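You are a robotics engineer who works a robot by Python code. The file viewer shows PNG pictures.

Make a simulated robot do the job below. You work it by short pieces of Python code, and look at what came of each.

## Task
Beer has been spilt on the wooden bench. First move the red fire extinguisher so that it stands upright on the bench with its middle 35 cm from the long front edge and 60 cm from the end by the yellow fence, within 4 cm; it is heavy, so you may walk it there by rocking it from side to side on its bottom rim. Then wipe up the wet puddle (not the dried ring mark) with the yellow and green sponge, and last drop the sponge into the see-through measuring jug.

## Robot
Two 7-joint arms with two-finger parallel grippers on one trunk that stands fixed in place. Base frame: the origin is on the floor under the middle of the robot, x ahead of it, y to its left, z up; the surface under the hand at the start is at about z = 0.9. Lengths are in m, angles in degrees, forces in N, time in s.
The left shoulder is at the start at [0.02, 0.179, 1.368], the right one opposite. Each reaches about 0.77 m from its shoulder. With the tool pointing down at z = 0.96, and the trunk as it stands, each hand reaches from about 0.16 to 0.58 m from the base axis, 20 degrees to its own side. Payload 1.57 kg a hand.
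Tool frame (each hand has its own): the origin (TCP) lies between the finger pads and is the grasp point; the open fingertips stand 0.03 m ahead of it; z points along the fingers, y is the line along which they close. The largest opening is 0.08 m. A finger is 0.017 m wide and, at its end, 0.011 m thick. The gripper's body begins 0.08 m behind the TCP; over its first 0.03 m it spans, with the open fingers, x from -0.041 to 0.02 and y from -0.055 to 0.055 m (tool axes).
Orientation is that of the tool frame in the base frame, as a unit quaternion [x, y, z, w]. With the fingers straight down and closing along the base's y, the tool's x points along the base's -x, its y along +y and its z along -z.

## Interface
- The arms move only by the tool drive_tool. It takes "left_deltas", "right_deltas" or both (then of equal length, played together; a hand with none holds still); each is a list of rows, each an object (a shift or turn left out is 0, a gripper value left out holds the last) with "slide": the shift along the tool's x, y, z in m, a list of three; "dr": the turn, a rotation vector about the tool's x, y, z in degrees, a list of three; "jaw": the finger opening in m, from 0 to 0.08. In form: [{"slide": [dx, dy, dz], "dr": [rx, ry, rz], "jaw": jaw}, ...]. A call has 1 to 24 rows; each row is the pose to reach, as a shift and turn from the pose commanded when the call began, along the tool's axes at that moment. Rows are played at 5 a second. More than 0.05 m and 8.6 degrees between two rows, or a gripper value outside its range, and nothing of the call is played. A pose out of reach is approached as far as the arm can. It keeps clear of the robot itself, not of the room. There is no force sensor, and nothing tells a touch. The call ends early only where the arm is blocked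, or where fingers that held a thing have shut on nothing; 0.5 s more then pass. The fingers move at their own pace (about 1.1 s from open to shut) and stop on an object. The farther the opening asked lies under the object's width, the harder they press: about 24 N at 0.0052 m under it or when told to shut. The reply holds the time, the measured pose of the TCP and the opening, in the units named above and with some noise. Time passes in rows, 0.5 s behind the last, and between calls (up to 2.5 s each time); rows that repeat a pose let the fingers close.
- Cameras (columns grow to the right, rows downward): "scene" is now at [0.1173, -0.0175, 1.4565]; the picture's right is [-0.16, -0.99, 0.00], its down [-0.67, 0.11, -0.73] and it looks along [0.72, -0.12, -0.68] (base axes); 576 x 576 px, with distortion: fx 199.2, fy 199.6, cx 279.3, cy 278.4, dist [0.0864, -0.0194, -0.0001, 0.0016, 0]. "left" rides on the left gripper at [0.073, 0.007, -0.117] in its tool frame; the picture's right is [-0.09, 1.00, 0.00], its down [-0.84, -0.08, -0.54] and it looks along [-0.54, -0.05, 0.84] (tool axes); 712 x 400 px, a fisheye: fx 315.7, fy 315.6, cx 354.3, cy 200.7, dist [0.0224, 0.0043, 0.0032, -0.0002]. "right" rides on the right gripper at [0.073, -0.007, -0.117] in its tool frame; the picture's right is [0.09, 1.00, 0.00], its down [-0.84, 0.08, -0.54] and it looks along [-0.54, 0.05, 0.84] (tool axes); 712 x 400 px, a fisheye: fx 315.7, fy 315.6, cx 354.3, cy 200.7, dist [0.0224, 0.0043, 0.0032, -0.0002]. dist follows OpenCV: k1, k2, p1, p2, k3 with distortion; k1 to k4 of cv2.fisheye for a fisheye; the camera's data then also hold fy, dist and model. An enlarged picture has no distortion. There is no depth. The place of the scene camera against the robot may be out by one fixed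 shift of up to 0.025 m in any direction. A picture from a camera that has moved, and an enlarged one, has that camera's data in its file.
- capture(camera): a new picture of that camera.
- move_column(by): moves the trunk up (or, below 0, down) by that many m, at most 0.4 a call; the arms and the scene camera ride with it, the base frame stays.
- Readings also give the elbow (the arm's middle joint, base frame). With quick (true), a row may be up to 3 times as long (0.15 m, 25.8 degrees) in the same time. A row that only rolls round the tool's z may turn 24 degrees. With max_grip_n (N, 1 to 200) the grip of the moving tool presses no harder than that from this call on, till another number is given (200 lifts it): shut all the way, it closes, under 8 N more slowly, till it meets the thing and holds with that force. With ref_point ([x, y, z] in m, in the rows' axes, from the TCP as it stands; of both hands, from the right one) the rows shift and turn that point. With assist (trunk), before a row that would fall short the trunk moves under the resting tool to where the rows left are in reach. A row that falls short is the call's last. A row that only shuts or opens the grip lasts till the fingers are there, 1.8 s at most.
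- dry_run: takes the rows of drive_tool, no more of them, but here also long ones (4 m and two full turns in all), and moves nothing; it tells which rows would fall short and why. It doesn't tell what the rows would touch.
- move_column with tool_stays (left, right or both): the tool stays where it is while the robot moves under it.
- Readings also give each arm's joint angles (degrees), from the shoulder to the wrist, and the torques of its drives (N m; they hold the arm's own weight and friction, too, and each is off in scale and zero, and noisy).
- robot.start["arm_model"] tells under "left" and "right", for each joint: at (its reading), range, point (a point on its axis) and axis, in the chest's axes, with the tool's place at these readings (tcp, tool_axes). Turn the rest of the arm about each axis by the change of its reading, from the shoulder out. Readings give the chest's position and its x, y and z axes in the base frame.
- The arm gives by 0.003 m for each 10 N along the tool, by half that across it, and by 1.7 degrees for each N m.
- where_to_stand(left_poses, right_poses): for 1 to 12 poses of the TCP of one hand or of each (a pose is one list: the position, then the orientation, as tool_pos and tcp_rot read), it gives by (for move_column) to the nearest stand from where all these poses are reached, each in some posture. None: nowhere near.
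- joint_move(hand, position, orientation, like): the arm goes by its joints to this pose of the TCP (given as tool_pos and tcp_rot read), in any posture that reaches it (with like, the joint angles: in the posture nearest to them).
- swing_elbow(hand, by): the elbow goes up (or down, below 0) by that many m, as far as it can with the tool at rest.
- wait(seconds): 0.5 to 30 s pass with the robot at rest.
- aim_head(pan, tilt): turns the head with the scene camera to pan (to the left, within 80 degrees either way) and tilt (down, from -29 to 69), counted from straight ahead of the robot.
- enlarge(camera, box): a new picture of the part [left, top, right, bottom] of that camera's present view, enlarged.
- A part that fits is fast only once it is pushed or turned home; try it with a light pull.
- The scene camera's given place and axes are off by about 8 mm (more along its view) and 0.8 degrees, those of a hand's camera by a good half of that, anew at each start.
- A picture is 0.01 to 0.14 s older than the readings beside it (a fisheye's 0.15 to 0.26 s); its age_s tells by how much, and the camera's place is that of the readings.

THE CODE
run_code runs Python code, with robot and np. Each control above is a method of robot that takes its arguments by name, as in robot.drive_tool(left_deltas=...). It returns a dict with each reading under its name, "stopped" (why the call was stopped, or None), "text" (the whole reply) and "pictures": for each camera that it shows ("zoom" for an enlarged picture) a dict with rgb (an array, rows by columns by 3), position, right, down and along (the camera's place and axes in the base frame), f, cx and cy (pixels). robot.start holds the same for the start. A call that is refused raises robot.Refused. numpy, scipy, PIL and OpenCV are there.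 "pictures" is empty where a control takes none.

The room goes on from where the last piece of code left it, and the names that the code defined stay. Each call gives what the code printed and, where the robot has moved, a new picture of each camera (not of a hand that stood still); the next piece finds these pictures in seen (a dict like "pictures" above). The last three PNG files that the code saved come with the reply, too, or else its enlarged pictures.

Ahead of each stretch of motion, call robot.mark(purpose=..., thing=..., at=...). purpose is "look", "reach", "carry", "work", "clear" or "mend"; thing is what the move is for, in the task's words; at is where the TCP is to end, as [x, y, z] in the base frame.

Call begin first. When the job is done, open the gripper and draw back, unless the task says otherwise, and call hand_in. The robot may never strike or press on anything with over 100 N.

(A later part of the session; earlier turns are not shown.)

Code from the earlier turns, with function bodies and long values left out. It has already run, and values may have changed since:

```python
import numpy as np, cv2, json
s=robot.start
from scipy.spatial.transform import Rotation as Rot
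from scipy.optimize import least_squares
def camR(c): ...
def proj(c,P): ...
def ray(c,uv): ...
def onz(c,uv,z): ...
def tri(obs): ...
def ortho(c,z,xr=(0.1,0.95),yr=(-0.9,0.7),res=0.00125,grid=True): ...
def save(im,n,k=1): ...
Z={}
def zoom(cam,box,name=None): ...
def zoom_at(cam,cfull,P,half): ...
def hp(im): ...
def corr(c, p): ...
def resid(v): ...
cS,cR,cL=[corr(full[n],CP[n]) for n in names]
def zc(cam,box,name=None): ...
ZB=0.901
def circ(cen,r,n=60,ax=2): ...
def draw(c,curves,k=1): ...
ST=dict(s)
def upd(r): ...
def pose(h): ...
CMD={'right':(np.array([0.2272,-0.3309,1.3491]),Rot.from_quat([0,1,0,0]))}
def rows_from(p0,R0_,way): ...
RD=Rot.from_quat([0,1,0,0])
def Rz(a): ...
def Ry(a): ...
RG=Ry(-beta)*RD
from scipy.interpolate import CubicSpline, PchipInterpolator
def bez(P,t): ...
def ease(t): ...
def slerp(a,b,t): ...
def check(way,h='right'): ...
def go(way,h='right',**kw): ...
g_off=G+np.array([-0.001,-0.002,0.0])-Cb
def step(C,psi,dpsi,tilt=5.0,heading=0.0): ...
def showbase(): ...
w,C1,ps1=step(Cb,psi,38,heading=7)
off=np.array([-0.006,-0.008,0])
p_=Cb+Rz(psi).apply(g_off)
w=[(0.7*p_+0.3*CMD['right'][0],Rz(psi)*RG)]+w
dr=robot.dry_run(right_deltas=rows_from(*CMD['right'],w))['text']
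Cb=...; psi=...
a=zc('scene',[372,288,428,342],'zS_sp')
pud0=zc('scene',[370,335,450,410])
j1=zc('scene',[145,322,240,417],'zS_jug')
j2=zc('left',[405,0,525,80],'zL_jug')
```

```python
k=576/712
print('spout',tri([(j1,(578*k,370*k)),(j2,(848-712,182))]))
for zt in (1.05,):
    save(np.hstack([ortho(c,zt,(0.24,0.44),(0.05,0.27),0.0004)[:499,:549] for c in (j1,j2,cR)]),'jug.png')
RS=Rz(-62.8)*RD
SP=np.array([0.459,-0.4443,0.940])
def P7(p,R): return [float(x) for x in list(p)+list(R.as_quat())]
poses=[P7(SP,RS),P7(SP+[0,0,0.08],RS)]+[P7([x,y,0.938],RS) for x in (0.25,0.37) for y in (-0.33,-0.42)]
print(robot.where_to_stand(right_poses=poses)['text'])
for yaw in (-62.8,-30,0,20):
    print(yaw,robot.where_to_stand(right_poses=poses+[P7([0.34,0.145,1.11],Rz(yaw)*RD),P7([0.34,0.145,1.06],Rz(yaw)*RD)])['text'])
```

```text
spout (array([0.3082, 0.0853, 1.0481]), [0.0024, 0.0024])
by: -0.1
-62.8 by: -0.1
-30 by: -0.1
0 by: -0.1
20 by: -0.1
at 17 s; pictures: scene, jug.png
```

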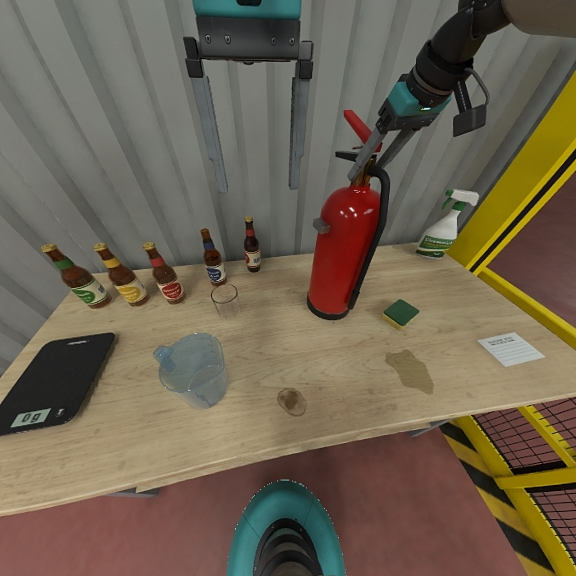

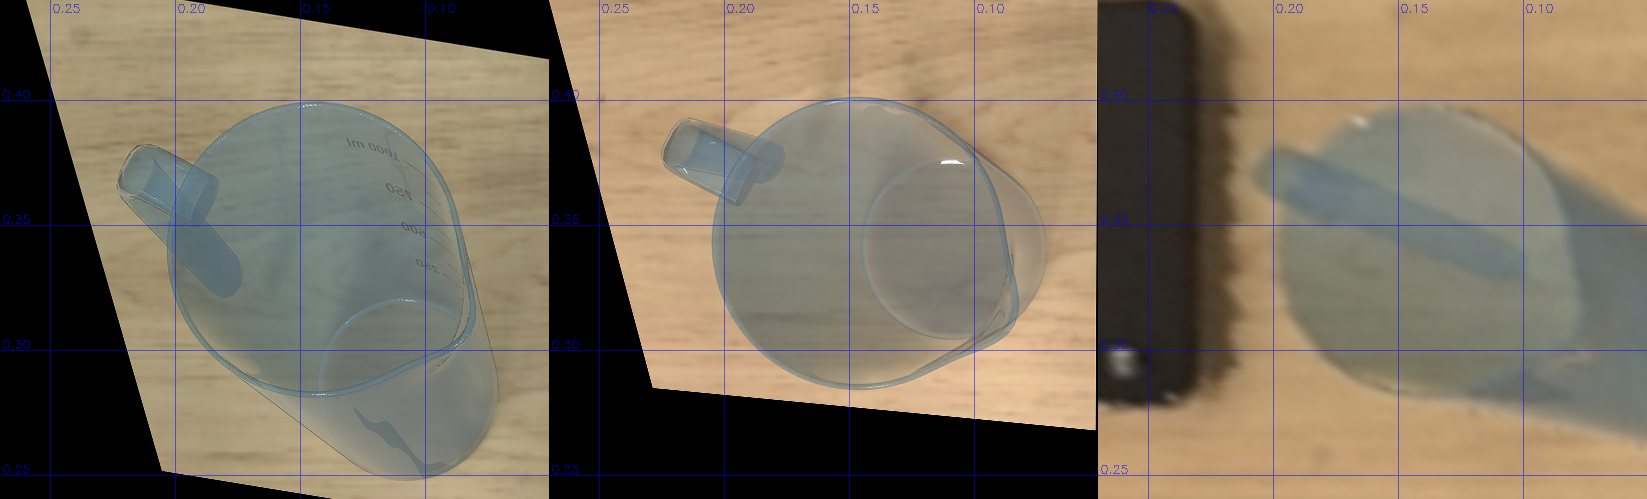

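```python
EC=np.array([0.55,-0.2425]); EPS=12
def segd(P,a,b):
    a=np.array(a,float);b=np.array(b,float); t=np.clip((P-a)@(b-a)/((b-a)@(b-a)),0,1); return np.linalg.norm(P-(a+t[:,None]*(b-a)),axis=1)
def ext_d(P):
    Q=Rz(-EPS).apply(P-np.r_[EC,0])
    parts=[((0,0,0.9),(0,0,1.225),0.075),((0,0,1.29),(0,0,1.34),0.02),((0,0,1.327),(-0.06,0,1.328),0.01),((-0.06,0,1.328),(-0.085,0,1.30),0.012),((-0.085,0,1.30),(-0.092,0,1.22),0.012),((-0.092,0,1.22),(-0.09,0,0.96),0.013),((-0.012,0,1.362),(0.09,0,1.402),0.012),((0,0,1.35),(0.095,0,1.332),0.011),((0,0,1.322),(0,-0.022,1.322),0.014),((0.029,0.017,1.355),(0.029,-0.04,1.355),0.008)]
    return min((segd(Q,a,b)-r_).min() for a,b,r_ in parts)
def box(xr,yr,zr,n=4): return np.array(np.meshgrid(np.linspace(*xr,n),np.linspace(*yr,n),np.linspace(*zr,2*n))).reshape(3,-1).T
HP={'fing':np.vstack([box((-.0085,.0085),(.04,.053),(-.08,.03)),box((-.0085,.0085),(-.053,-.04),(-.08,.03))]),'body':box((-.045,.045),(-.055,.055),(-.25,-.11)),'b0':box((-.041,.02),(-.055,.055),(-.11,-.08)),'cam':box((.04,.11),(-.04,.03),(-.19,-.10))}
def clear(way): 
    return np.array([[ext_d(w[0]+w[1].apply(HP[k])) for k in HP] for w in way])
bs=25
yawS=-62.8
RS=Rz(yawS)*Ry(-bs)*RD
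u=Rz(yawS).apply([1,0,0])
SPc=np.array([0.459,-0.4443,0.0])
GS=SPc-0.008*u+[0,0,0.9387]
PRE=GS+[0,0,0.065]-0.01*u
p0,r0=CMD['right']; f_=Rz(EPS).apply([1,0,0])
K=[p0,p0-0.04*f_+[0,0,0.035],p0-0.10*f_+[0,-0.015,0.052],[0.405,-0.37,1.345],[0.415,-0.44,1.19],PRE]
def spline_way(K,n,ez=ease):
    K=np.array(K,float); d=np.r_[0,np.cumsum(np.linalg.norm(np.diff(K,axis=0),axis=1))]
    cs=CubicSpline(d/d[-1],K,bc_type='natural'); T=[ez(i/n) for i in range(1,n+1)]
    return T,cs(T)
def sm(t,a,b): 
    x=np.clip((t-a)/(b-a),0,1); return 0.4*x+0.6*(3*x*x-2*x**3)
T,Ps=spline_way(K,18)
way=[(p0,r0,0.08)]+[(p,slerp(r0,RS,sm(t,0.14,0.97)),0.08) for t,p in zip(T,Ps)]
print(check(way)); print(np.c_[np.array([w[0] for w in way]),clear(way)]); print(clear([(GS,RS)]))
JC=np.array([0.343,0.147,1.046])
print(robot.dry_run(right_deltas=rows_from(p0,r0,way+[(GS,RS)]))['text'])
for yw in (-62.8,-90):
  RW=Rz(yw)*Ry(-bs)*RD
  for yj in (-90,-115):
    RJ=Rz(yj)*Ry(55)*RD
    t=way[2::3]+[(GS,RS),(GS+[0,0,0.03],RS)]+[([x,y,0.937],RW) for x,y in ((0.38,-0.39),(0.25,-0.39),(0.25,-0.33),(0.38,-0.33))]+[([0.32,-0.3,1.05],RW),(JC+[0,-0.05,0.1],RJ),(JC+[0,0,0.03],RJ)]
    print(yw,yj,robot.dry_run(right_deltas=rows_from(p0,r0,t))['text'])
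```

```text
(19, np.float64(0.0411), np.float64(8.1))
[[ 0.5453 -0.2547  1.3324  0.0075  0.0704  0.0414  0.0659]
 [ 0.5324 -0.257   1.3458  0.0095  0.0884  0.0587  0.0837]
 [ 0.5151 -0.2607  1.3612  0.0133  0.1107  0.0806  0.1058]
 [ 0.4917 -0.2674  1.375   0.0209  0.1347  0.1046  0.1311]
 [ 0.4634 -0.2797  1.3834  0.028   0.157   0.1276  0.1571]
 [ 0.4371 -0.3007  1.3829  0.0379  0.1738  0.1456  0.1767]
 [ 0.4181 -0.3304  1.3718  0.0457  0.1747  0.1449  0.1859]
 [ 0.4066 -0.3631  1.3508  0.0565  0.1664  0.1388  0.185 ]
 [ 0.4015 -0.3915  1.322   0.0778  0.155   0.132   0.177 ]
 [ 0.4016 -0.413   1.2875  0.0984  0.1419  0.123   0.1638]
 [ 0.4054 -0.428   1.2494  0.1042  0.1244  0.1142  0.1493]
 [ 0.4115 -0.4372  1.2099  0.1106  0.1111  0.1088  0.1361]
 [ 0.4183 -0.4416  1.1715  0.1074  0.097   0.1001  0.12  ]
 [ 0.4251 -0.4424  1.1352  0.1002  0.0806  0.0898  0.1033]
 [ 0.4315 -0.4408  1.1017  0.0921  0.0642  0.0841  0.0862]
 [ 0.4374 -0.4378  1.0713  0.0847  0.0472  0.075   0.0699]
 [ 0.4427 -0.4344  1.0445  0.0781  0.0332  0.0666  0.0567]
 [ 0.4472 -0.4311  1.0218  0.0727  0.0218  0.0599  0.0468]
 [ 0.4508 -0.4283  1.0037  0.0685  0.0166  0.0555  0.0423]]
[[0.0742 0.0179 0.06   0.0426]]
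right hand would fall short: row 19, 20 (row 19: joint 1, 2 at its end (1 is at the shoulder); short by 0.019 m and 0.0 degrees; another posture of the arm reaches the last pose; with assist the robot looks for a place from which the rows are in reach)
-62.8 -90 right hand would fall short: row 7, 8, 9, 10, 11, 12, 13, 14, 15 (row 7: joint 1, 2 at its end (1 is at the shoulder); short by 0.084 m and 0.0 degrees; another posture of the arm reaches the last pose; with assist the robot looks for a place from which the rows are in reach)
-62.8 -115 right hand would fall short: row 7, 8, 9, 10, 11, 12, 13, 14, 15 (row 7: joint 1, 2 at its end (1 is at the shoulder); short by 0.084 m and 0.0 degrees; another posture of the arm reaches the last pose; with assist the robot looks for a place from which the rows are in reach)
-90 -90 right hand would fall short: row 7, 8, 9, 10, 11, 12, 13, 14, 15 (row 7: joint 1, 2 at its end (1 is at the shoulder); short by 0.084 m and 0.0 degrees; another posture of the arm reaches the last pose; with assist the robot looks for a place from which the rows are in reach)
-90 -115 right hand would fall short: row 7, 8, 9, 10, 11, 12, 13, 14, 15 (row 7: joint 1, 2 at its end (1 is at the shoulder); short by 0.084 m and 0.0 degrees; another posture of the arm reaches the last pose; with assist the robot looks for a place from which the rows are in reach)
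at 17 s; pictures: scene
```

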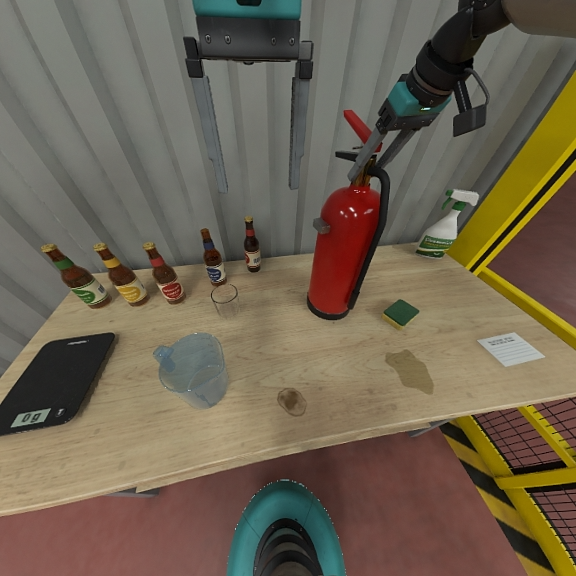

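```python
AM=s['arm_model']
def fk(h,q,chest=(0,0,1.367)):
    m=AM[h]; R=np.eye(3); t=np.zeros(3); pts=[]
    for i in range(7):
        p=np.array(m['point'][i]); a=np.array(m['axis'][i]); a=a/np.linalg.norm(a)
        pts.append(R@p+t)
        Ri=cv2.Rodrigues(a*np.radians(q[i]-m['at'][i]))[0]
        t=t+R@(p-Ri@p); R=R@Ri
    c=np.array(chest)
    return R@np.array(m['tcp'])+t+c, R@np.array(m['tool_axes']).T, np.array(pts)+c
q=np.array(ST['right_joint angles']); print(fk('right',q)[0],ST['right_tool_pos'],fk('right',q)[2][3])
def ik(h,p,R,q0,cz=1.367,w=1e-5,marg=3,extra=None):
    lo,hi=np.array(AM[h]['range']).T; Rm=R.as_matrix()
    def f(q):
        P,Q,pts=fk(h,q,(0,0,cz)); e=np.r_[P-p,0.3*cv2.Rodrigues(Q@Rm.T)[0].ravel(),w*(q-q0)]
        return e if extra is None else np.r_[e,extra(q,pts)]
    so=least_squares(f,np.clip(q0,lo+marg+.1,hi-marg-.1),bounds=(lo+marg,hi-marg),max_nfev=80)
    return so.x,np.linalg.norm(so.fun[:6])
RW=Rz(-90)*Ry(-15)*RD
keys={'ret':([0.42,-0.33,1.372],slerp(r0,RS,0.2)),'mid':([0.40,-0.42,1.25],slerp(r0,RS,0.5)),'GS15':(GS,Rz(yawS)*Ry(-15)*RD),'GS0':(GS,Rz(yawS)*RD),'w1':([0.25,-0.33,0.938],RW),'w2':([0.38,-0.4,0.938],RW),'jug':(JC+[0,0,0.03],Rz(-100)*Ry(60)*RD),'jug2':(JC+[0,0,0.03],Rz(-120)*Ry(70)*RD)}
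for cz in (1.367,1.27,1.2,1.13):
    print('cz',cz)
    for k,(p,R) in keys.items():
        o=[]
        for q0 in ([-50,120,50,80,-80,70,-80],[60,50,-50,70,-70,70,-60]):
            qq,e=ik('right',np.array(p),R,np.array(q0,float),cz); o.append(f"{np.round(qq).astype(int)} e={e:.3f} el={np.round(fk('right',qq,(0,0,cz))[2][3],2)}")
        print('  ',k,*o)
```

```text
[ 0.545  -0.2547  1.3337] [0.5459, -0.2536, 1.3331] [ 0.1973 -0.3849  1.4759]
cz 1.367
   ret [ -35  109   62  106  -84   86 -145] e=0.000 el=[ 0.1  -0.45  1.46] [  90   69  -50  106  -97  105 -145] e=0.000 el=[ 0.14 -0.44  1.38]
   mid [ -42   94   54  112 -104   82 -129] e=0.000 el=[ 0.06 -0.47  1.39] [  84   87  -69  112 -106   85 -130] e=0.000 el=[ 0.06 -0.47  1.37]
   GS15 [-63 139   0  90 -78  20 -83] e=0.088 el=[ 0.23 -0.37  1.44] [  57   53  -83   60 -114   60 -102] e=0.000 el=[ 0.19 -0.39  1.26]
   GS0 [ -63  137    0   84  -38   26 -124] e=0.098 el=[ 0.22 -0.38  1.44] [  58   44  -74   35  -98   68 -128] e=0.000 el=[ 0.22 -0.36  1.25]
   w1 [ -63  134    0  124 -128   36   -3] e=0.042 el=[ 0.21 -0.39  1.43] [  35   72  -78  118 -135   76  -34] e=0.000 el=[ 0.09 -0.45  1.28]
   w2 [-63 140   0  99 -88  25 -43] e=0.063 el=[ 0.23 -0.37  1.44] [  49   61  -77   83 -122   72  -60] e=0.000 el=[ 0.15 -0.42  1.26]
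   jug [-63 144  38 131 -57  -9 -34] e=0.145 el=[ 0.25 -0.34  1.46] [  30   21  -57  108 -122   48  -23] e=0.000 el=[ 0.17 -0.26  1.13]
   jug2 [-63 144  35 137 -36 -28 -48] e=0.161 el=[ 0.25 -0.34  1.46] [  15   19  -55  115 -158   36    2] e=0.000 el=[ 0.11 -0.25  1.1 ]
cz 1.27
   ret [ -29  119   66   89  -76   95 -151] e=0.000 el=[ 0.11 -0.42  1.41] [ 118   61  -67   89  -92  112 -149] e=0.000 el=[ 0.16 -0.42  1.36]
   mid [  -7  109   24  104  -86   82 -134] e=0.000 el=[ 0.06 -0.45  1.37] [  83   77  -48  104 -104  106 -136] e=0.000 el=[ 0.11 -0.46  1.28]
   GS15 [ -63  144    2   80  -55   29 -104] e=0.013 el=[ 0.24 -0.35  1.35] [  64   62  -77   75 -114   74 -100] e=0.000 el=[ 0.17 -0.42  1.21]
   GS0 [ -63  142    0   72  -25   40 -133] e=0.032 el=[ 0.24 -0.36  1.35] [  65   56  -73   56  -99   80 -118] e=0.000 el=[ 0.19 -0.41  1.2 ]
   w1 [ -62  106   27  132 -118   71  -27] e=0.000 el=[ 0.11 -0.46  1.29] [  43   81  -71  132 -123   86  -36] e=0.000 el=[ 0.07 -0.46  1.23]
   w2 [-63 127  21  96 -90  51 -52] e=0.000 el=[ 0.2  -0.4   1.33] [  69   69  -88   96 -113   81  -59] e=0.000 el=[ 0.14 -0.44  1.22]
   jug [-63 144  50 130 -11  -5 -74] e=0.088 el=[ 0.25 -0.33  1.37] [  41   20  -54  118 -121   59   -8] e=0.000 el=[ 0.22 -0.26  1.07]
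   jug2 [-63 144  46 138 -19 -29 -60] e=0.103 el=[ 0.25 -0.33  1.37] [  16   10  -45  128 -155   60   -2] e=0.000 el=[ 0.12 -0.21  1.  ]
cz 1.2
   ret [ -26  130   67   72  -72  101 -158] e=0.000 el=[ 0.12 -0.39  1.38] [ 137   52  -85   72  -86  112 -156] e=0.000 el=[ 0.16 -0.39  1.35]
   mid [ -18  112   47   93  -85   94 -138] e=0.000 el=[ 0.08 -0.44  1.31] [ 112   72  -68   93 -101  112 -139] e=0.000 el=[ 0.12 -0.45  1.25]
   GS15 [-61 126  29  80 -81  56 -98] e=0.000 el=[ 0.19 -0.41  1.27] [  72   65  -75   80 -112   84 -101] e=0.000 el=[ 0.16 -0.43  1.16]
   GS0 [ -63  136   16   62  -41   58 -127] e=0.000 el=[ 0.22 -0.38  1.27] [  71   59  -69   62 -101   90 -116] e=0.000 el=[ 0.19 -0.42  1.15]
   w1 [ -52   96   35  138 -109   88  -35] e=0.000 el=[ 0.07 -0.47  1.21] [  49   86  -62  138 -111   95  -38] e=0.000 el=[ 0.06 -0.47  1.18]
   w2 [-53 119  28 101 -91  67 -57] e=0.000 el=[ 0.16 -0.43  1.27] [  76   72  -85  101 -109   90  -61] e=0.000 el=[ 0.13 -0.45  1.18]
   jug [ -63  144   60  128 -116    7   38] e=0.057 el=[ 0.25 -0.33  1.3 ] [  54   21  -55  121 -115   62    3] e=0.000 el=[ 0.26 -0.26  1.05]
   jug2 [-63 144  57 138  -1 -30 -72] e=0.069 el=[ 0.25 -0.33  1.3 ] [  30    9  -47  133 -152   71   11] e=0.000 el=[ 0.18 -0.21  0.96]
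cz 1.13
   ret [ -31  143   79   46  -79  112 -169] e=0.002 el=[ 0.15 -0.33  1.34] [ 149   37 -101   46  -79  112 -169] e=0.002 el=[ 0.15 -0.33  1.34]
   mid [ -19  121   52   79  -80   99 -145] e=0.000 el=[ 0.09 -0.42  1.28] [ 138   63  -93   79  -94  112 -144] e=0.000 el=[ 0.12 -0.43  1.25]
   GS15 [ -53  123   36   82  -83   69 -100] e=0.000 el=[ 0.17 -0.42  1.21] [  76   65  -67   82 -112   95 -104] e=0.000 el=[ 0.17 -0.43  1.1 ]
   GS0 [ -63  125   45   63  -66   78 -118] e=0.000 el=[ 0.19 -0.41  1.19] [  80   60  -69   63 -100   99 -115] e=0.000 el=[ 0.19 -0.42  1.11]
   w1 [-40  94  41 139 -96 100 -39] e=0.000 el=[ 0.06 -0.47  1.15] [ 60  87 -57 139 -98 105 -40] e=0.000 el=[ 0.06 -0.47  1.12]
   w2 [-46 115  36 102 -89  81 -61] e=0.000 el=[ 0.13 -0.44  1.21] [  69   71  -61  102 -109  106  -65] e=0.000 el=[ 0.13 -0.45  1.1 ]
   jug [-63 144  72 125 -86  16  14] e=0.037 el=[ 0.25 -0.33  1.24] [  71   23  -59  120 -106   60   11] e=0.000 el=[ 0.29 -0.27  1.05]
   jug2 [-63 144  70 137  22 -31 -87] e=0.045 el=[ 0.25 -0.33  1.24] [  45    7  -45  134 -146   80   21] e=0.000 el=[ 0.24 -0.19  0.94]
at 17 s; pictures: none, as the robot has not moved
```

```python
bs=18
RS=Rz(yawS)*Ry(-bs)*RD
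GS=SPc-0.006*u+[0,0,0.939]
PRE=GS+[0,0,0.075]-0.008*u
p0,r0=CMD['right']
for RET,fr in (([0.425,-0.32,1.378],0.15),([0.41,-0.37,1.35],0.3),([0.40,-0.41,1.30],0.45)):
    RET=np.array(RET); RR=slerp(r0,RS,fr)
    for seed in ([-50,120,55,100,-80,70,-150],[-20,110,40,100,-80,70,-150]):
        qa,e=ik('right',RET,RR,np.array(seed,float)); qb,e2=ik('right',PRE,RS,np.array([55,58,-70,75,-110,70,-100.]))
        print(RET,np.round(qa),np.round(qb),e,e2)
        ww=[]
        for t in np.linspace(0,1,9):
            P,Q,_=fk('right',qa+(qb-qa)*t); ww.append((P,Rot.from_matrix(Q)))
        print(np.c_[np.array([w[0] for w in ww]),np.array([w[1].apply([0,0,1]) for w in ww]),clear(ww)].round(3))
```

```text
[ 0.425 -0.32   1.378] [ -34.  111.   61.  104.  -80.   84. -148.] [  58.   60.  -73.   77. -121.   73.  -96.] 5.542116066380374e-07 9.999892731260568e-08
[[ 0.425 -0.32   1.378  0.475  0.022 -0.88   0.042  0.175  0.145  0.182]
 [ 0.418 -0.401  1.349  0.465 -0.063 -0.883  0.085  0.173  0.15   0.183]
 [ 0.403 -0.465  1.302  0.424 -0.107 -0.899  0.141  0.179  0.167  0.193]
 [ 0.39  -0.503  1.242  0.366 -0.117 -0.923  0.176  0.185  0.187  0.196]
 [ 0.384 -0.515  1.176  0.3   -0.106 -0.948  0.192  0.186  0.194  0.183]
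 [ 0.388 -0.505  1.113  0.233 -0.097 -0.968  0.184  0.169  0.18   0.158]
 [ 0.402 -0.481  1.062  0.176 -0.112 -0.978  0.157  0.135  0.149  0.122]
 [ 0.424 -0.454  1.028  0.14  -0.169 -0.976  0.116  0.085  0.106  0.081]
 [ 0.453 -0.432  1.014  0.141 -0.275 -0.951  0.076  0.029  0.063  0.042]]
[ 0.425 -0.32   1.378] [ -20.  115.   42.  104.  -75.   77. -150.] [  58.   60.  -73.   77. -121.   73.  -96.] 2.3052500306583404e-07 9.999892731260568e-08
[[ 0.425 -0.32   1.378  0.475  0.022 -0.88   0.042  0.175  0.145  0.182]
 [ 0.418 -0.402  1.349  0.475 -0.048 -0.879  0.085  0.176  0.152  0.185]
 [ 0.404 -0.464  1.302  0.442 -0.088 -0.893  0.14   0.181  0.167  0.194]
 [ 0.393 -0.501  1.241  0.387 -0.098 -0.917  0.172  0.184  0.186  0.197]
 [ 0.388 -0.513  1.176  0.32  -0.093 -0.943  0.187  0.185  0.192  0.183]
 [ 0.392 -0.504  1.115  0.25  -0.091 -0.964  0.18   0.167  0.177  0.158]
 [ 0.405 -0.482  1.065  0.188 -0.112 -0.976  0.156  0.135  0.148  0.123]
 [ 0.425 -0.455  1.03   0.146 -0.172 -0.974  0.117  0.086  0.107  0.083]
 [ 0.453 -0.432  1.014  0.141 -0.275 -0.951  0.076  0.029  0.063  0.042]]
[ 0.41 -0.37  1.35] [ -34.  104.   60.  105.  -87.   88. -143.] [  58.   60.  -73.   77. -121.   73.  -96.] 5.947199730841601e-07 9.999892731260568e-08
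[[ 0.41  -0.37   1.35   0.444 -0.055 -0.894  0.06   0.163  0.136  0.18 ]
 [ 0.401 -0.433  1.316  0.416 -0.105 -0.903  0.118  0.173  0.152  0.184]
 [ 0.389 -0.479  1.268  0.371 -0.122 -0.921  0.155  0.176  0.17   0.193]
 [ 0.381 -0.503  1.211  0.317 -0.116 -0.941  0.181  0.181  0.188  0.191]
 [ 0.38  -0.507  1.151  0.26  -0.1   -0.96   0.188  0.178  0.187  0.173]
 [ 0.388 -0.494  1.097  0.206 -0.093 -0.974  0.175  0.157  0.169  0.148]
 [ 0.403 -0.471  1.054  0.16  -0.113 -0.981  0.147  0.124  0.139  0.114]
 [ 0.425 -0.448  1.025  0.135 -0.172 -0.976  0.11   0.078  0.1    0.077]
 [ 0.453 -0.432  1.014  0.141 -0.275 -0.951  0.076  0.029  0.063  0.042]]
[ 0.41 -0.37  1.35] [ -13.  110.   32.  105.  -80.   79. -144.] [  58.   60.  -73.   77. -121.   73.  -96.] 1.3603673884096117e-07 9.999892731260568e-08
[[ 0.41  -0.37   1.35   0.444 -0.055 -0.894  0.06   0.163  0.136  0.18 ]
 [ 0.402 -0.432  1.315  0.428 -0.089 -0.899  0.116  0.173  0.152  0.185]
 [ 0.393 -0.476  1.267  0.392 -0.103 -0.914  0.15   0.175  0.168  0.192]
 [ 0.387 -0.499  1.211  0.342 -0.1   -0.934  0.174  0.178  0.184  0.189]
 [ 0.387 -0.504  1.154  0.284 -0.092 -0.954  0.18   0.174  0.182  0.171]
 [ 0.394 -0.493  1.101  0.226 -0.095 -0.969  0.17   0.155  0.166  0.146]
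 [ 0.408 -0.473  1.058  0.176 -0.12  -0.977  0.146  0.124  0.138  0.114]
 [ 0.427 -0.451  1.028  0.143 -0.179 -0.973  0.111  0.079  0.101  0.078]
 [ 0.453 -0.432  1.014  0.141 -0.275 -0.951  0.076  0.029  0.063  0.042]]
[ 0.4  -0.41  1.3 ] [ -36.   98.   55.  107.  -94.   87. -136.] [  58.   60.  -73.   77. -121.   73.  -96.] 4.257873017460554e-07 9.999892731260568e-08
[[ 0.4   -0.41   1.3    0.399 -0.124 -0.908  0.096  0.148  0.128  0.166]
 [ 0.389 -0.457  1.265  0.362 -0.148 -0.92   0.138  0.161  0.15   0.179]
 [ 0.378 -0.488  1.22   0.317 -0.146 -0.937  0.17   0.171  0.174  0.191]
 [ 0.373 -0.502  1.17   0.27  -0.128 -0.954  0.185  0.176  0.186  0.182]
 [ 0.376 -0.499  1.119  0.224 -0.108 -0.969  0.183  0.166  0.18   0.164]
 [ 0.386 -0.483  1.075  0.181 -0.101 -0.978  0.167  0.146  0.16   0.138]
 [ 0.403 -0.462  1.04   0.147 -0.121 -0.982  0.138  0.113  0.13   0.106]
 [ 0.426 -0.443  1.019  0.131 -0.178 -0.975  0.105  0.072  0.095  0.073]
 [ 0.453 -0.432  1.014  0.141 -0.275 -0.951  0.076  0.029  0.063  0.042]]
[ 0.4  -0.41  1.3 ] [ -13.  103.   28.  107.  -89.   80. -135.] [  58.   60.  -73.   77. -121.   73.  -96.] 1.8776235943531245e-06 9.999892731260568e-08
[[ 0.4   -0.41   1.3    0.399 -0.124 -0.908  0.096  0.148  0.128  0.166]
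 [ 0.392 -0.454  1.264  0.371 -0.135 -0.919  0.133  0.158  0.147  0.177]
 [ 0.385 -0.482  1.22   0.334 -0.131 -0.934  0.16   0.165  0.167  0.185]
 [ 0.382 -0.494  1.171  0.29  -0.118 -0.95   0.173  0.168  0.176  0.175]
 [ 0.386 -0.493  1.123  0.243 -0.107 -0.964  0.172  0.158  0.17   0.158]
 [ 0.395 -0.481  1.081  0.199 -0.109 -0.974  0.159  0.14   0.153  0.134]
 [ 0.409 -0.463  1.047  0.162 -0.134 -0.978  0.135  0.11   0.127  0.104]
 [ 0.429 -0.445  1.024  0.14  -0.189 -0.972  0.105  0.071  0.095  0.073]
 [ 0.453 -0.432  1.014  0.141 -0.275 -0.951  0.076  0.029  0.063  0.042]]
at 17 s; pictures: none, as the robot has not moved
```

```python
p0,r0=CMD['right']
RET=np.array([0.415,-0.345,1.368]); RR=slerp(r0,RS,0.22)
T,Ps=spline_way([p0,p0-0.04*f_+[0,0,0.035],p0-0.10*f_+[0,-0.015,0.052],RET],6)
way=[(p0,r0,0.08)]+[(p,slerp(r0,RR,sm(t,0.35,1.0)),0.08) for t,p in zip(T,Ps)]
print(check(way),clear(way).min(0))
robot.mark(purpose='clear',thing='red fire extinguisher',at=[float(x) for x in RET])
r=go(way)
Cb=np.r_[EC,ZB]; showbase()
```

```text
(7, np.float64(0.0391), np.float64(6.39)) [0.0075 0.0704 0.0414 0.0659]
t 19.8 pos [ 0.4128 -0.3473  1.3684] err [-0.0022 -0.0023  0.0004] rot err [-0.068  -0.0955  0.0243] jaw 0.0796
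  q [-33.1, 107.0, 60.4, 104.7, -83.2, 87.0, -146.0] tau [7.24, 8.33, 5.66, -2.08, -0.1, -0.28, 0.12] chest [-0.0, -0.0012, 1.367] elbow [0.0936, -0.4519, 1.4512]
at 20 s; pictures: scene, right, base.png
```

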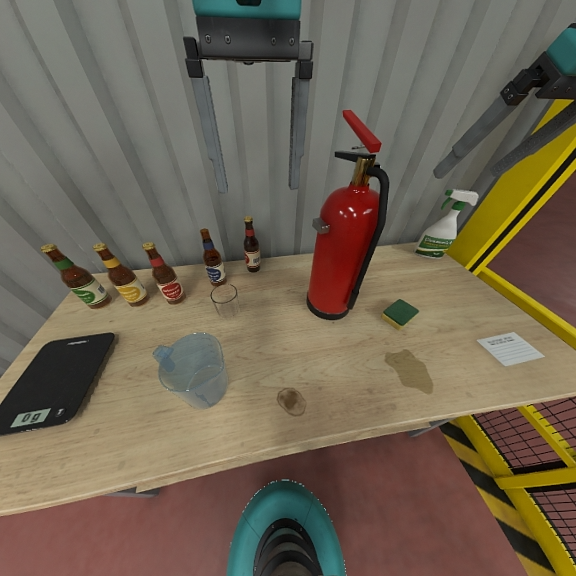

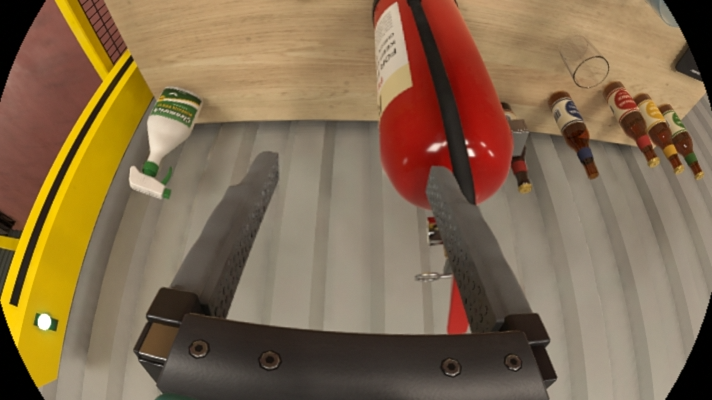

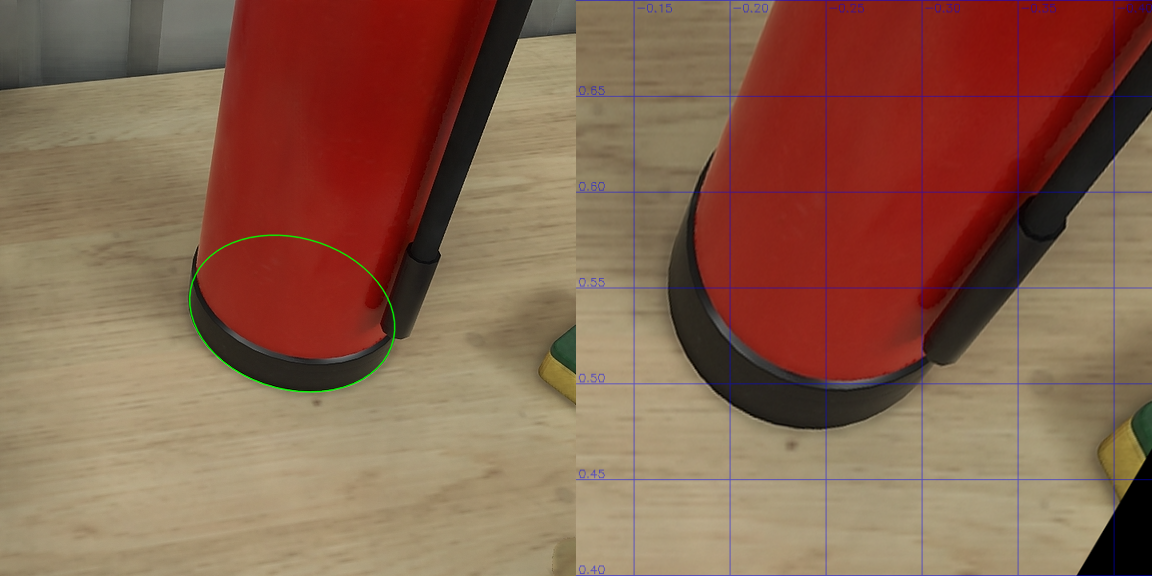

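```python
PRE=np.array([0.445,-0.442,1.02])
qb,e=ik('right',PRE,RS,np.array([58,60,-73,77,-121,73,-96.])); print(qb,e)
robot.mark(purpose='reach',thing='yellow and green sponge',at=[float(x) for x in GS])
r=upd(robot.joint_move(hand='right',position=[float(x) for x in PRE],orientation=[float(x) for x in RS.as_quat()],like=[float(x) for x in qb]))
print(r['text'])
if r['stopped'] is None: CMD['right']=(PRE,RS)
else: CMD['right']=pose('right')
a=zc('right',[230,0,480,220],'zR_sp2')
```

```text
[  57.0684   62.6344  -71.409    78.756  -120.7352   73.3587  -97.2114] 6.859750027653815e-08
t: 24.0
left_tool_pos: [0.4006, -0.0181, 1.3823]
left_tcp_rot: [0.0, 1.0, 0.0, 0.0]
left_gripper_width: 0.0801
left_joint angles: [113.8, 10.2, -79.0, 72.9, -70.9, 110.5, -111.5]
left_joint torques: [13.75, 0.8, 5.31, -1.22, 0.14, -0.08, -0.13]
left_elbow: [0.2841, 0.2003, 1.4876]
right_tool_pos: [0.4448, -0.4413, 1.0197]
right_tcp_rot: [0.516, 0.843, -0.08, 0.133]
right_gripper_width: 0.0796
right_joint angles: [56.7, 62.6, -70.8, 78.7, -120.7, 73.6, -97.2]
right_joint torques: [10.8, 5.49, 5.68, 0.88, -0.25, 0.02, 0.15]
right_elbow: [0.1562, -0.426, 1.2869]
trunk travel left (down, up): [-0.421, 0.149]
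chest position: [-0.0, -0.001, 1.3668]
chest axes: [[1.0, 0.0, -0.0001], [0.0, 1.0, -0.0001], [0.0001, 0.0001, 1.0]]
head pan, tilt: [-9.2, 43.1]
at 24 s; pictures: scene, right, zR_sp2.png
```

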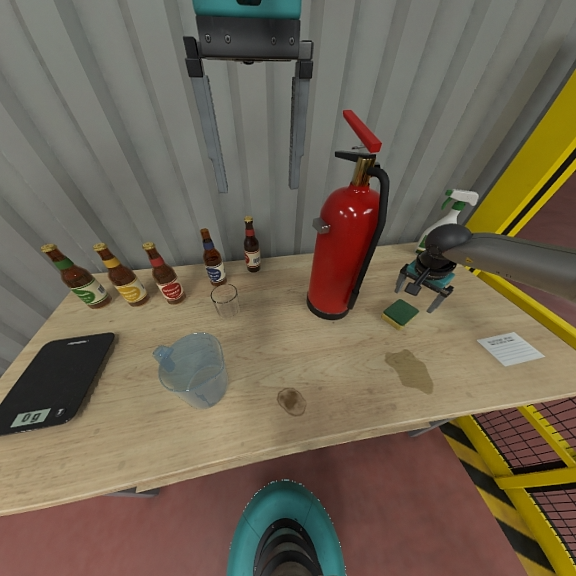

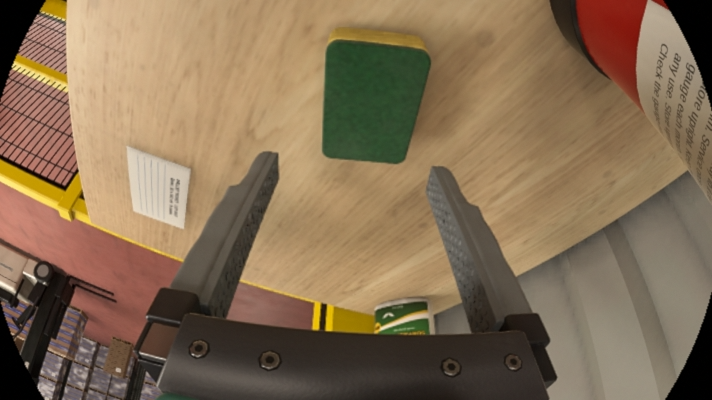

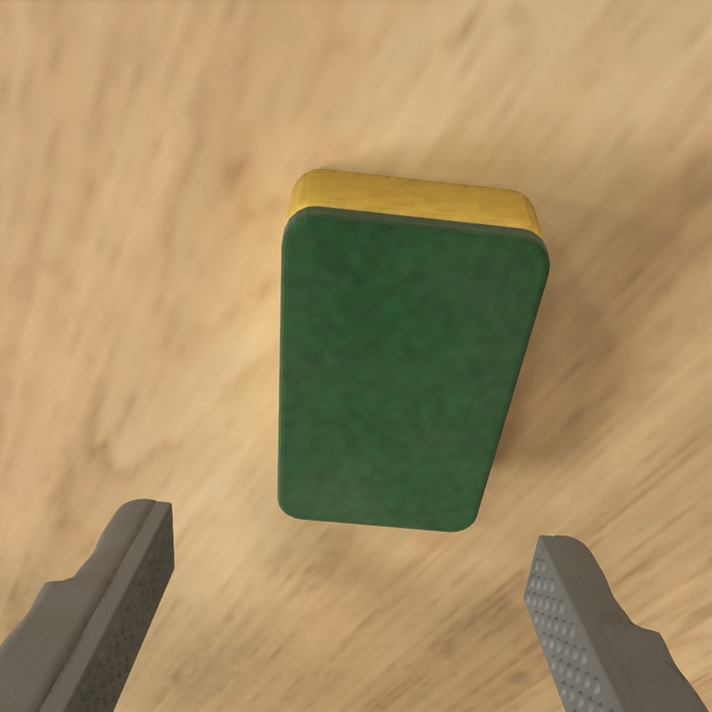

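```python
a=Z['zR_sp2']
v_=Rz(yawS).apply([0,1,0])
def rect(c,z,L=0.0475,W=0.0315): return np.array([c+sa*L*u+sb*W*v_+[0,0,z] for sa,sb in((1,1),(1,-1),(-1,-1),(-1,1),(1,1))])
save(np.hstack([cv2.resize(draw(a,[rect(SPc,0.931),rect(SPc,0.901)]),(576,576)),ortho(a,0.931,(0.385,0.529),(-0.52,-0.376),0.00025)[:576,:576],ortho(Z['zR_sp'],0.931,(0.385,0.529),(-0.52,-0.376),0.00025)[:576,:576]]),'sp.png')
# bench height by matching wood grain close view vs scene
wide=zc('right',[130,0,580,300]); sc=zc('scene',[345,260,470,385])
for (x,y) in ((0.385,-0.49),(0.385,-0.43),(0.52,-0.385),(0.42,-0.55),(0.36,-0.55)):
    for z in (0.901,):
        A=ortho(wide,z,(x-0.035,x+0.035),(y-0.035,y+0.035),0.00035,False)[:200,:200]; B=ortho(sc,z,(x-0.035,x+0.035),(y-0.035,y+0.035),0.00035,False)[:200,:200]
        r_=cv2.matchTemplate(hp(B),hp(A)[40:160,40:160],cv2.TM_CCOEFF_NORMED); _,mx,_,loc=cv2.minMaxLoc(r_)
        print((x,y),round(mx,2),-(loc[1]-40)*0.00035,-(loc[0]-40)*0.00035)
print(wide['position'])
cardv=zc('right',[115,135,205,235],'cardv')
save(np.hstack([ortho(c,0.901,(0.25,0.39),(-0.78,-0.58),0.0004)[:349,:499] for c in (cardv,cR,zc('scene',[470,320,550,375]))]),'card.png')
```

```text
(0.385, -0.49) 0.96 -0.00105 0.0035
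(0.385, -0.43) 0.98 -0.00105 0.0035
(0.52, -0.385) 0.92 0.00035 0.00385
(0.42, -0.55) 0.17 -0.0014 0.00175
(0.36, -0.55) 0.97 -0.0014 0.0035
[ 0.39   -0.3489  1.1086]
at 24 s; pictures: sp.png, cardv.png, card.png
```

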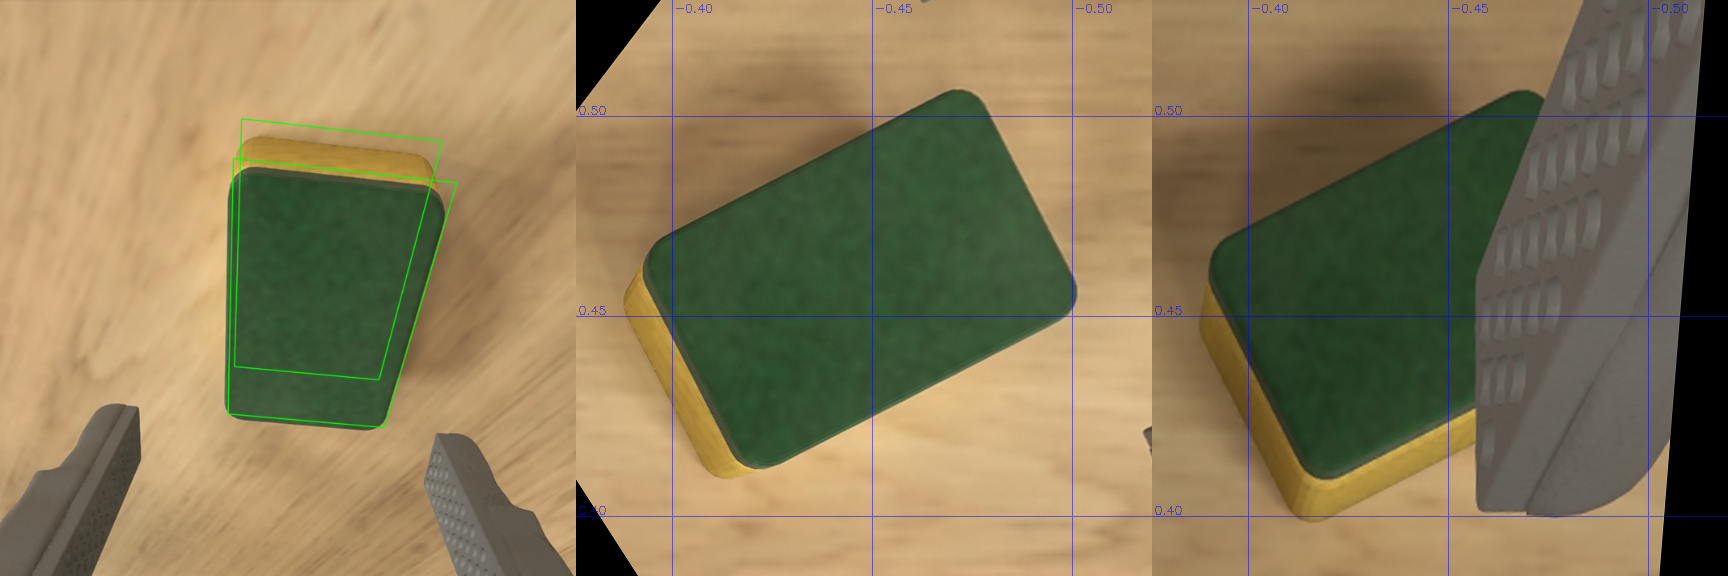

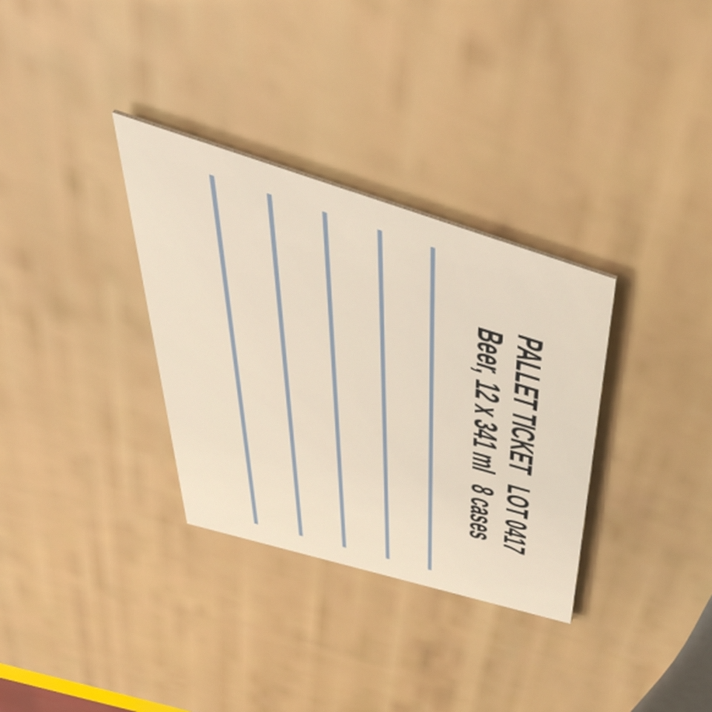

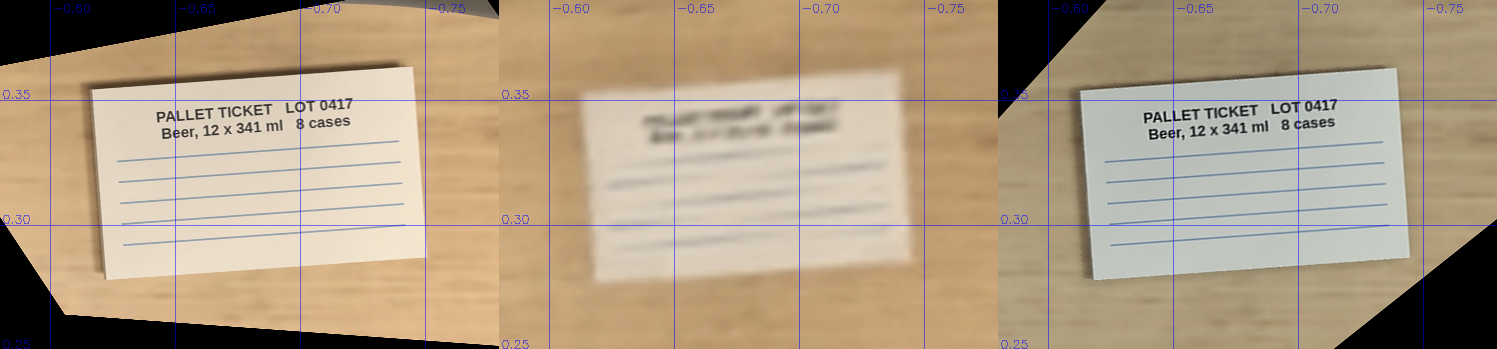

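```python
SPc=np.array([0.4593,-0.4465,0.0]); GS=SPc-0.006*u+[0,0,0.9395]
p0,r0=CMD['right']
way=[(bez([p0,GS+[0,0,0.05]-0.003*u,GS+[0,0,0.025],GS],t),RS,0.08) for t in (0.22,0.52,0.78,0.94,1.0)]
print(check(way))
r=go(way)
r=go([(GS,RS,0.0)],max_grip_n=12)
zc('scene',[365,270,445,350],'zS_g');
```

```text
(5, np.float64(0.0249), 0)
t 25.3 pos [ 0.4557 -0.4409  0.9393] err [-0.0009  0.0003 -0.0002] rot err [ 0.1972 -0.0517 -0.12  ] jaw 0.0796
  q [51.6, 52.6, -72.8, 62.1, -122.9, 62.7, -100.1] tau [11.26, 6.25, 4.57, 0.85, -0.23, -0.08, 0.14] chest [-0.0001, -0.0011, 1.3668] elbow [0.1806, -0.3941, 1.2487]
t 27.9 pos [ 0.456  -0.4399  0.9405] err [-0.0006  0.0013  0.001 ] rot err [ 0.1972 -0.0517 -0.12  ] jaw 0.0411
  q [51.6, 52.7, -72.8, 62.4, -123.0, 62.7, -99.9] tau [11.19, 5.91, 4.24, 0.85, -0.05, -0.01, 0.11] chest [-0.0002, -0.001, 1.3668] elbow [0.1809, -0.3937, 1.2499]
at 28 s; pictures: scene, right, zS_g.png
```

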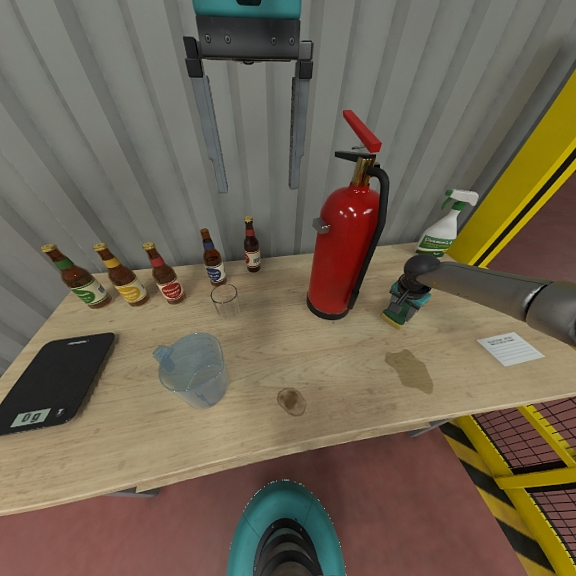

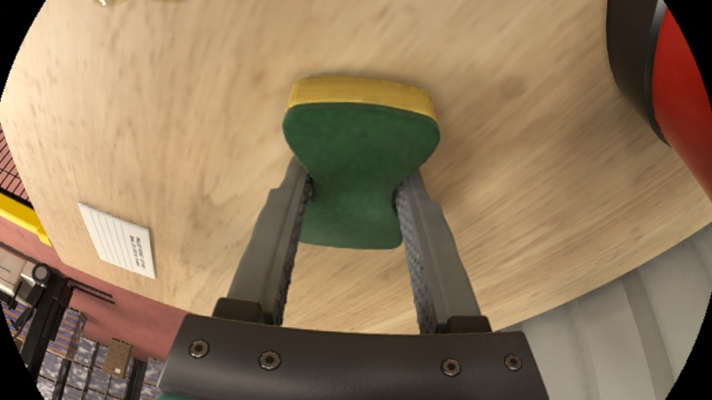

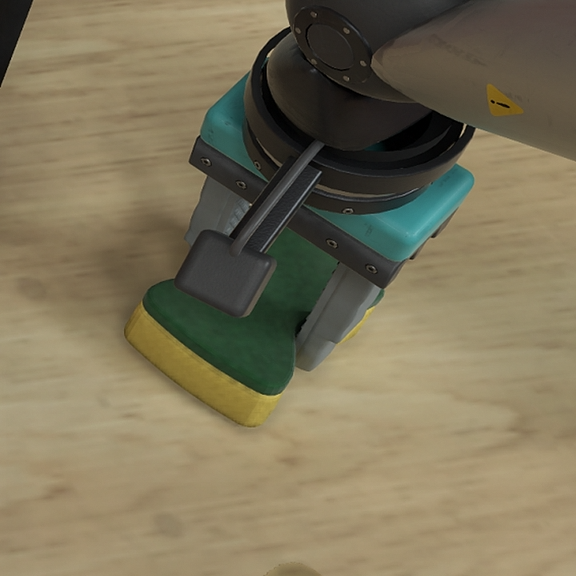

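```python
RW=Rz(-85)*Ry(-bs)*RD; uw=Rz(-85).apply([1,0,0])
ZW=0.9362
def tcpw(x,y,z=None): return np.array([x,y,ZW if z is None else z])-0.006*uw
p0,r0=CMD['right']
A_=tcpw(0.337,-0.465)
way1=[(bez([p0,p0+[-0.01,0,0.03],A_+[0.01,-0.005,0.035],A_],t),slerp(r0,RW,sm(t,0.05,0.9)),0.043) for t in (0.12,0.32,0.54,0.74,0.9,1.0)]
way2=[(tcpw(0.337,y),RW) for y in np.linspace(-0.465,-0.315,11)[1:]]
print(check(way1+way2),clear(way1+way2).min(0))
rest=[(tcpw(x,y),RW) for x,y in ((0.3,-0.31),(0.3,-0.44),(0.26,-0.44),(0.26,-0.31))]
print(robot.dry_run(right_deltas=rows_from(p0,r0,way1+way2+rest))['text'])
```

```text
(16, np.float64(0.036), np.float64(7.3)) [0.0629 0.0377 0.0606 0.0473]
every row is in reach
at 28 s; pictures: scene
```

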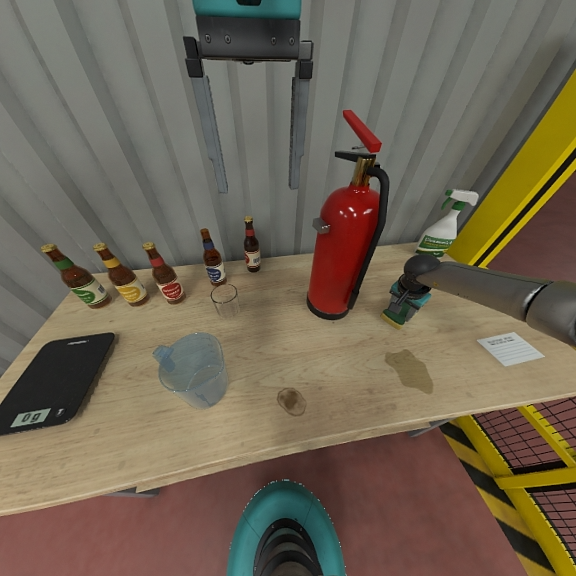

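```python
way1=[(w[0],w[1]) for w in way1]
robot.mark(purpose='carry',thing='yellow and green sponge',at=[float(x) for x in A_])
r=go(way1)
if r['stopped'] is None:
    robot.mark(purpose='work',thing='wet puddle',at=[float(x) for x in way2[-1][0]])
    r=go(way2)
zc('scene',[335,310,460,420],'zS_w');
```

```text
t 29.5 pos [ 0.3368 -0.4593  0.9381] err [ 0.0003 -0.0003  0.0019] rot err [-0.3205 -0.0958  0.1822] jaw 0.035
  q [40.7, 70.5, -72.9, 88.1, -125.3, 65.9, -66.7] tau [5.51, 6.88, 2.95, 0.56, 0.47, 0.39, 0.06] chest [-0.0001, -0.0007, 1.3669] elbow [0.1048, -0.4451, 1.2795]
t 31.9 pos [ 0.3361 -0.3105  0.9378] err [-0.0004 -0.0015  0.0016] rot err [-0.2419 -0.0631 -0.1497] jaw 0.0326
  q [41.4, 57.9, -74.1, 103.4, -134.6, 83.7, -44.7] tau [7.47, 3.62, 3.83, 2.43, 0.48, -0.5, 0.1] chest [-0.0003, -0.0011, 1.3668] elbow [0.1444, -0.4099, 1.24]
at 32 s; pictures: scene, right, zS_w.png
```

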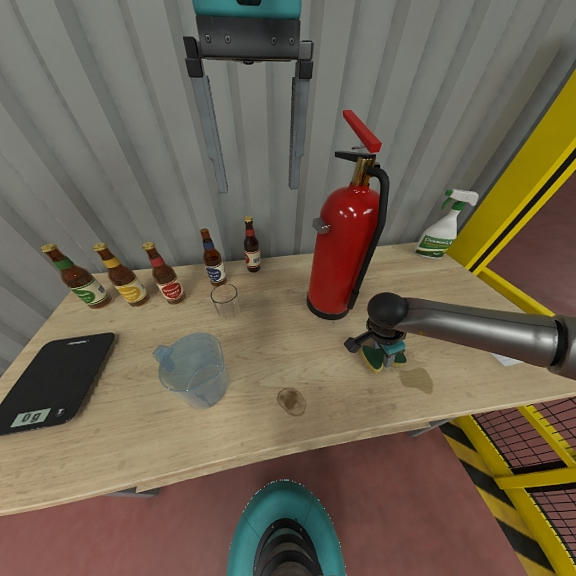

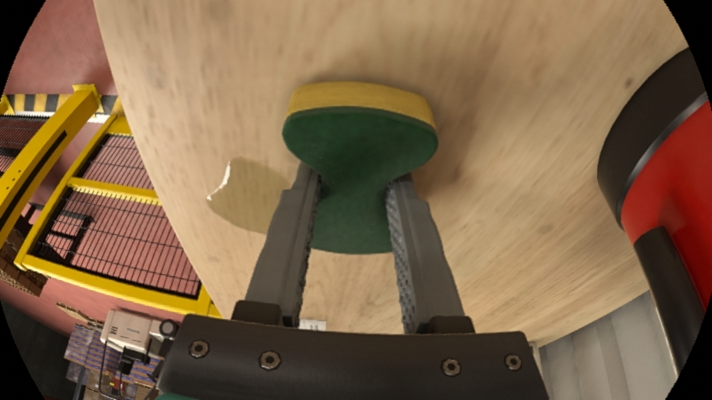

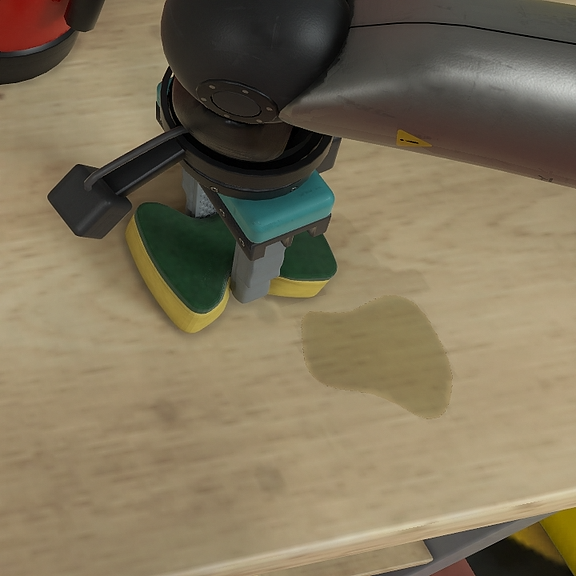

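```python
def pudview(c,name='pud.png'):
    ar=((0.2,0.42),(-0.52,-0.24),0.0004)
    A=ortho(c,ZB,*ar,False).astype(np.float32)+1; B=ortho(Z['pud0'],ZB,*ar,False).astype(np.float32)+1
    def chroma(X): 
        X=cv2.GaussianBlur(X,(0,0),1.5); g=X[...,2]/X[...,1]; m=np.median(g[X[...,1]>20]); return np.repeat(np.clip(170+(g-m)*1500,0,255)[...,None],3,2).astype(np.uint8)
    save(np.hstack([ortho(c,ZB,*ar),chroma(A)]),name)
pudview(Z['zS_w'])
pudview(Z['pud0'],'pud0.png')
```

```text
at 32 s; pictures: pud.png, pud0.png
```

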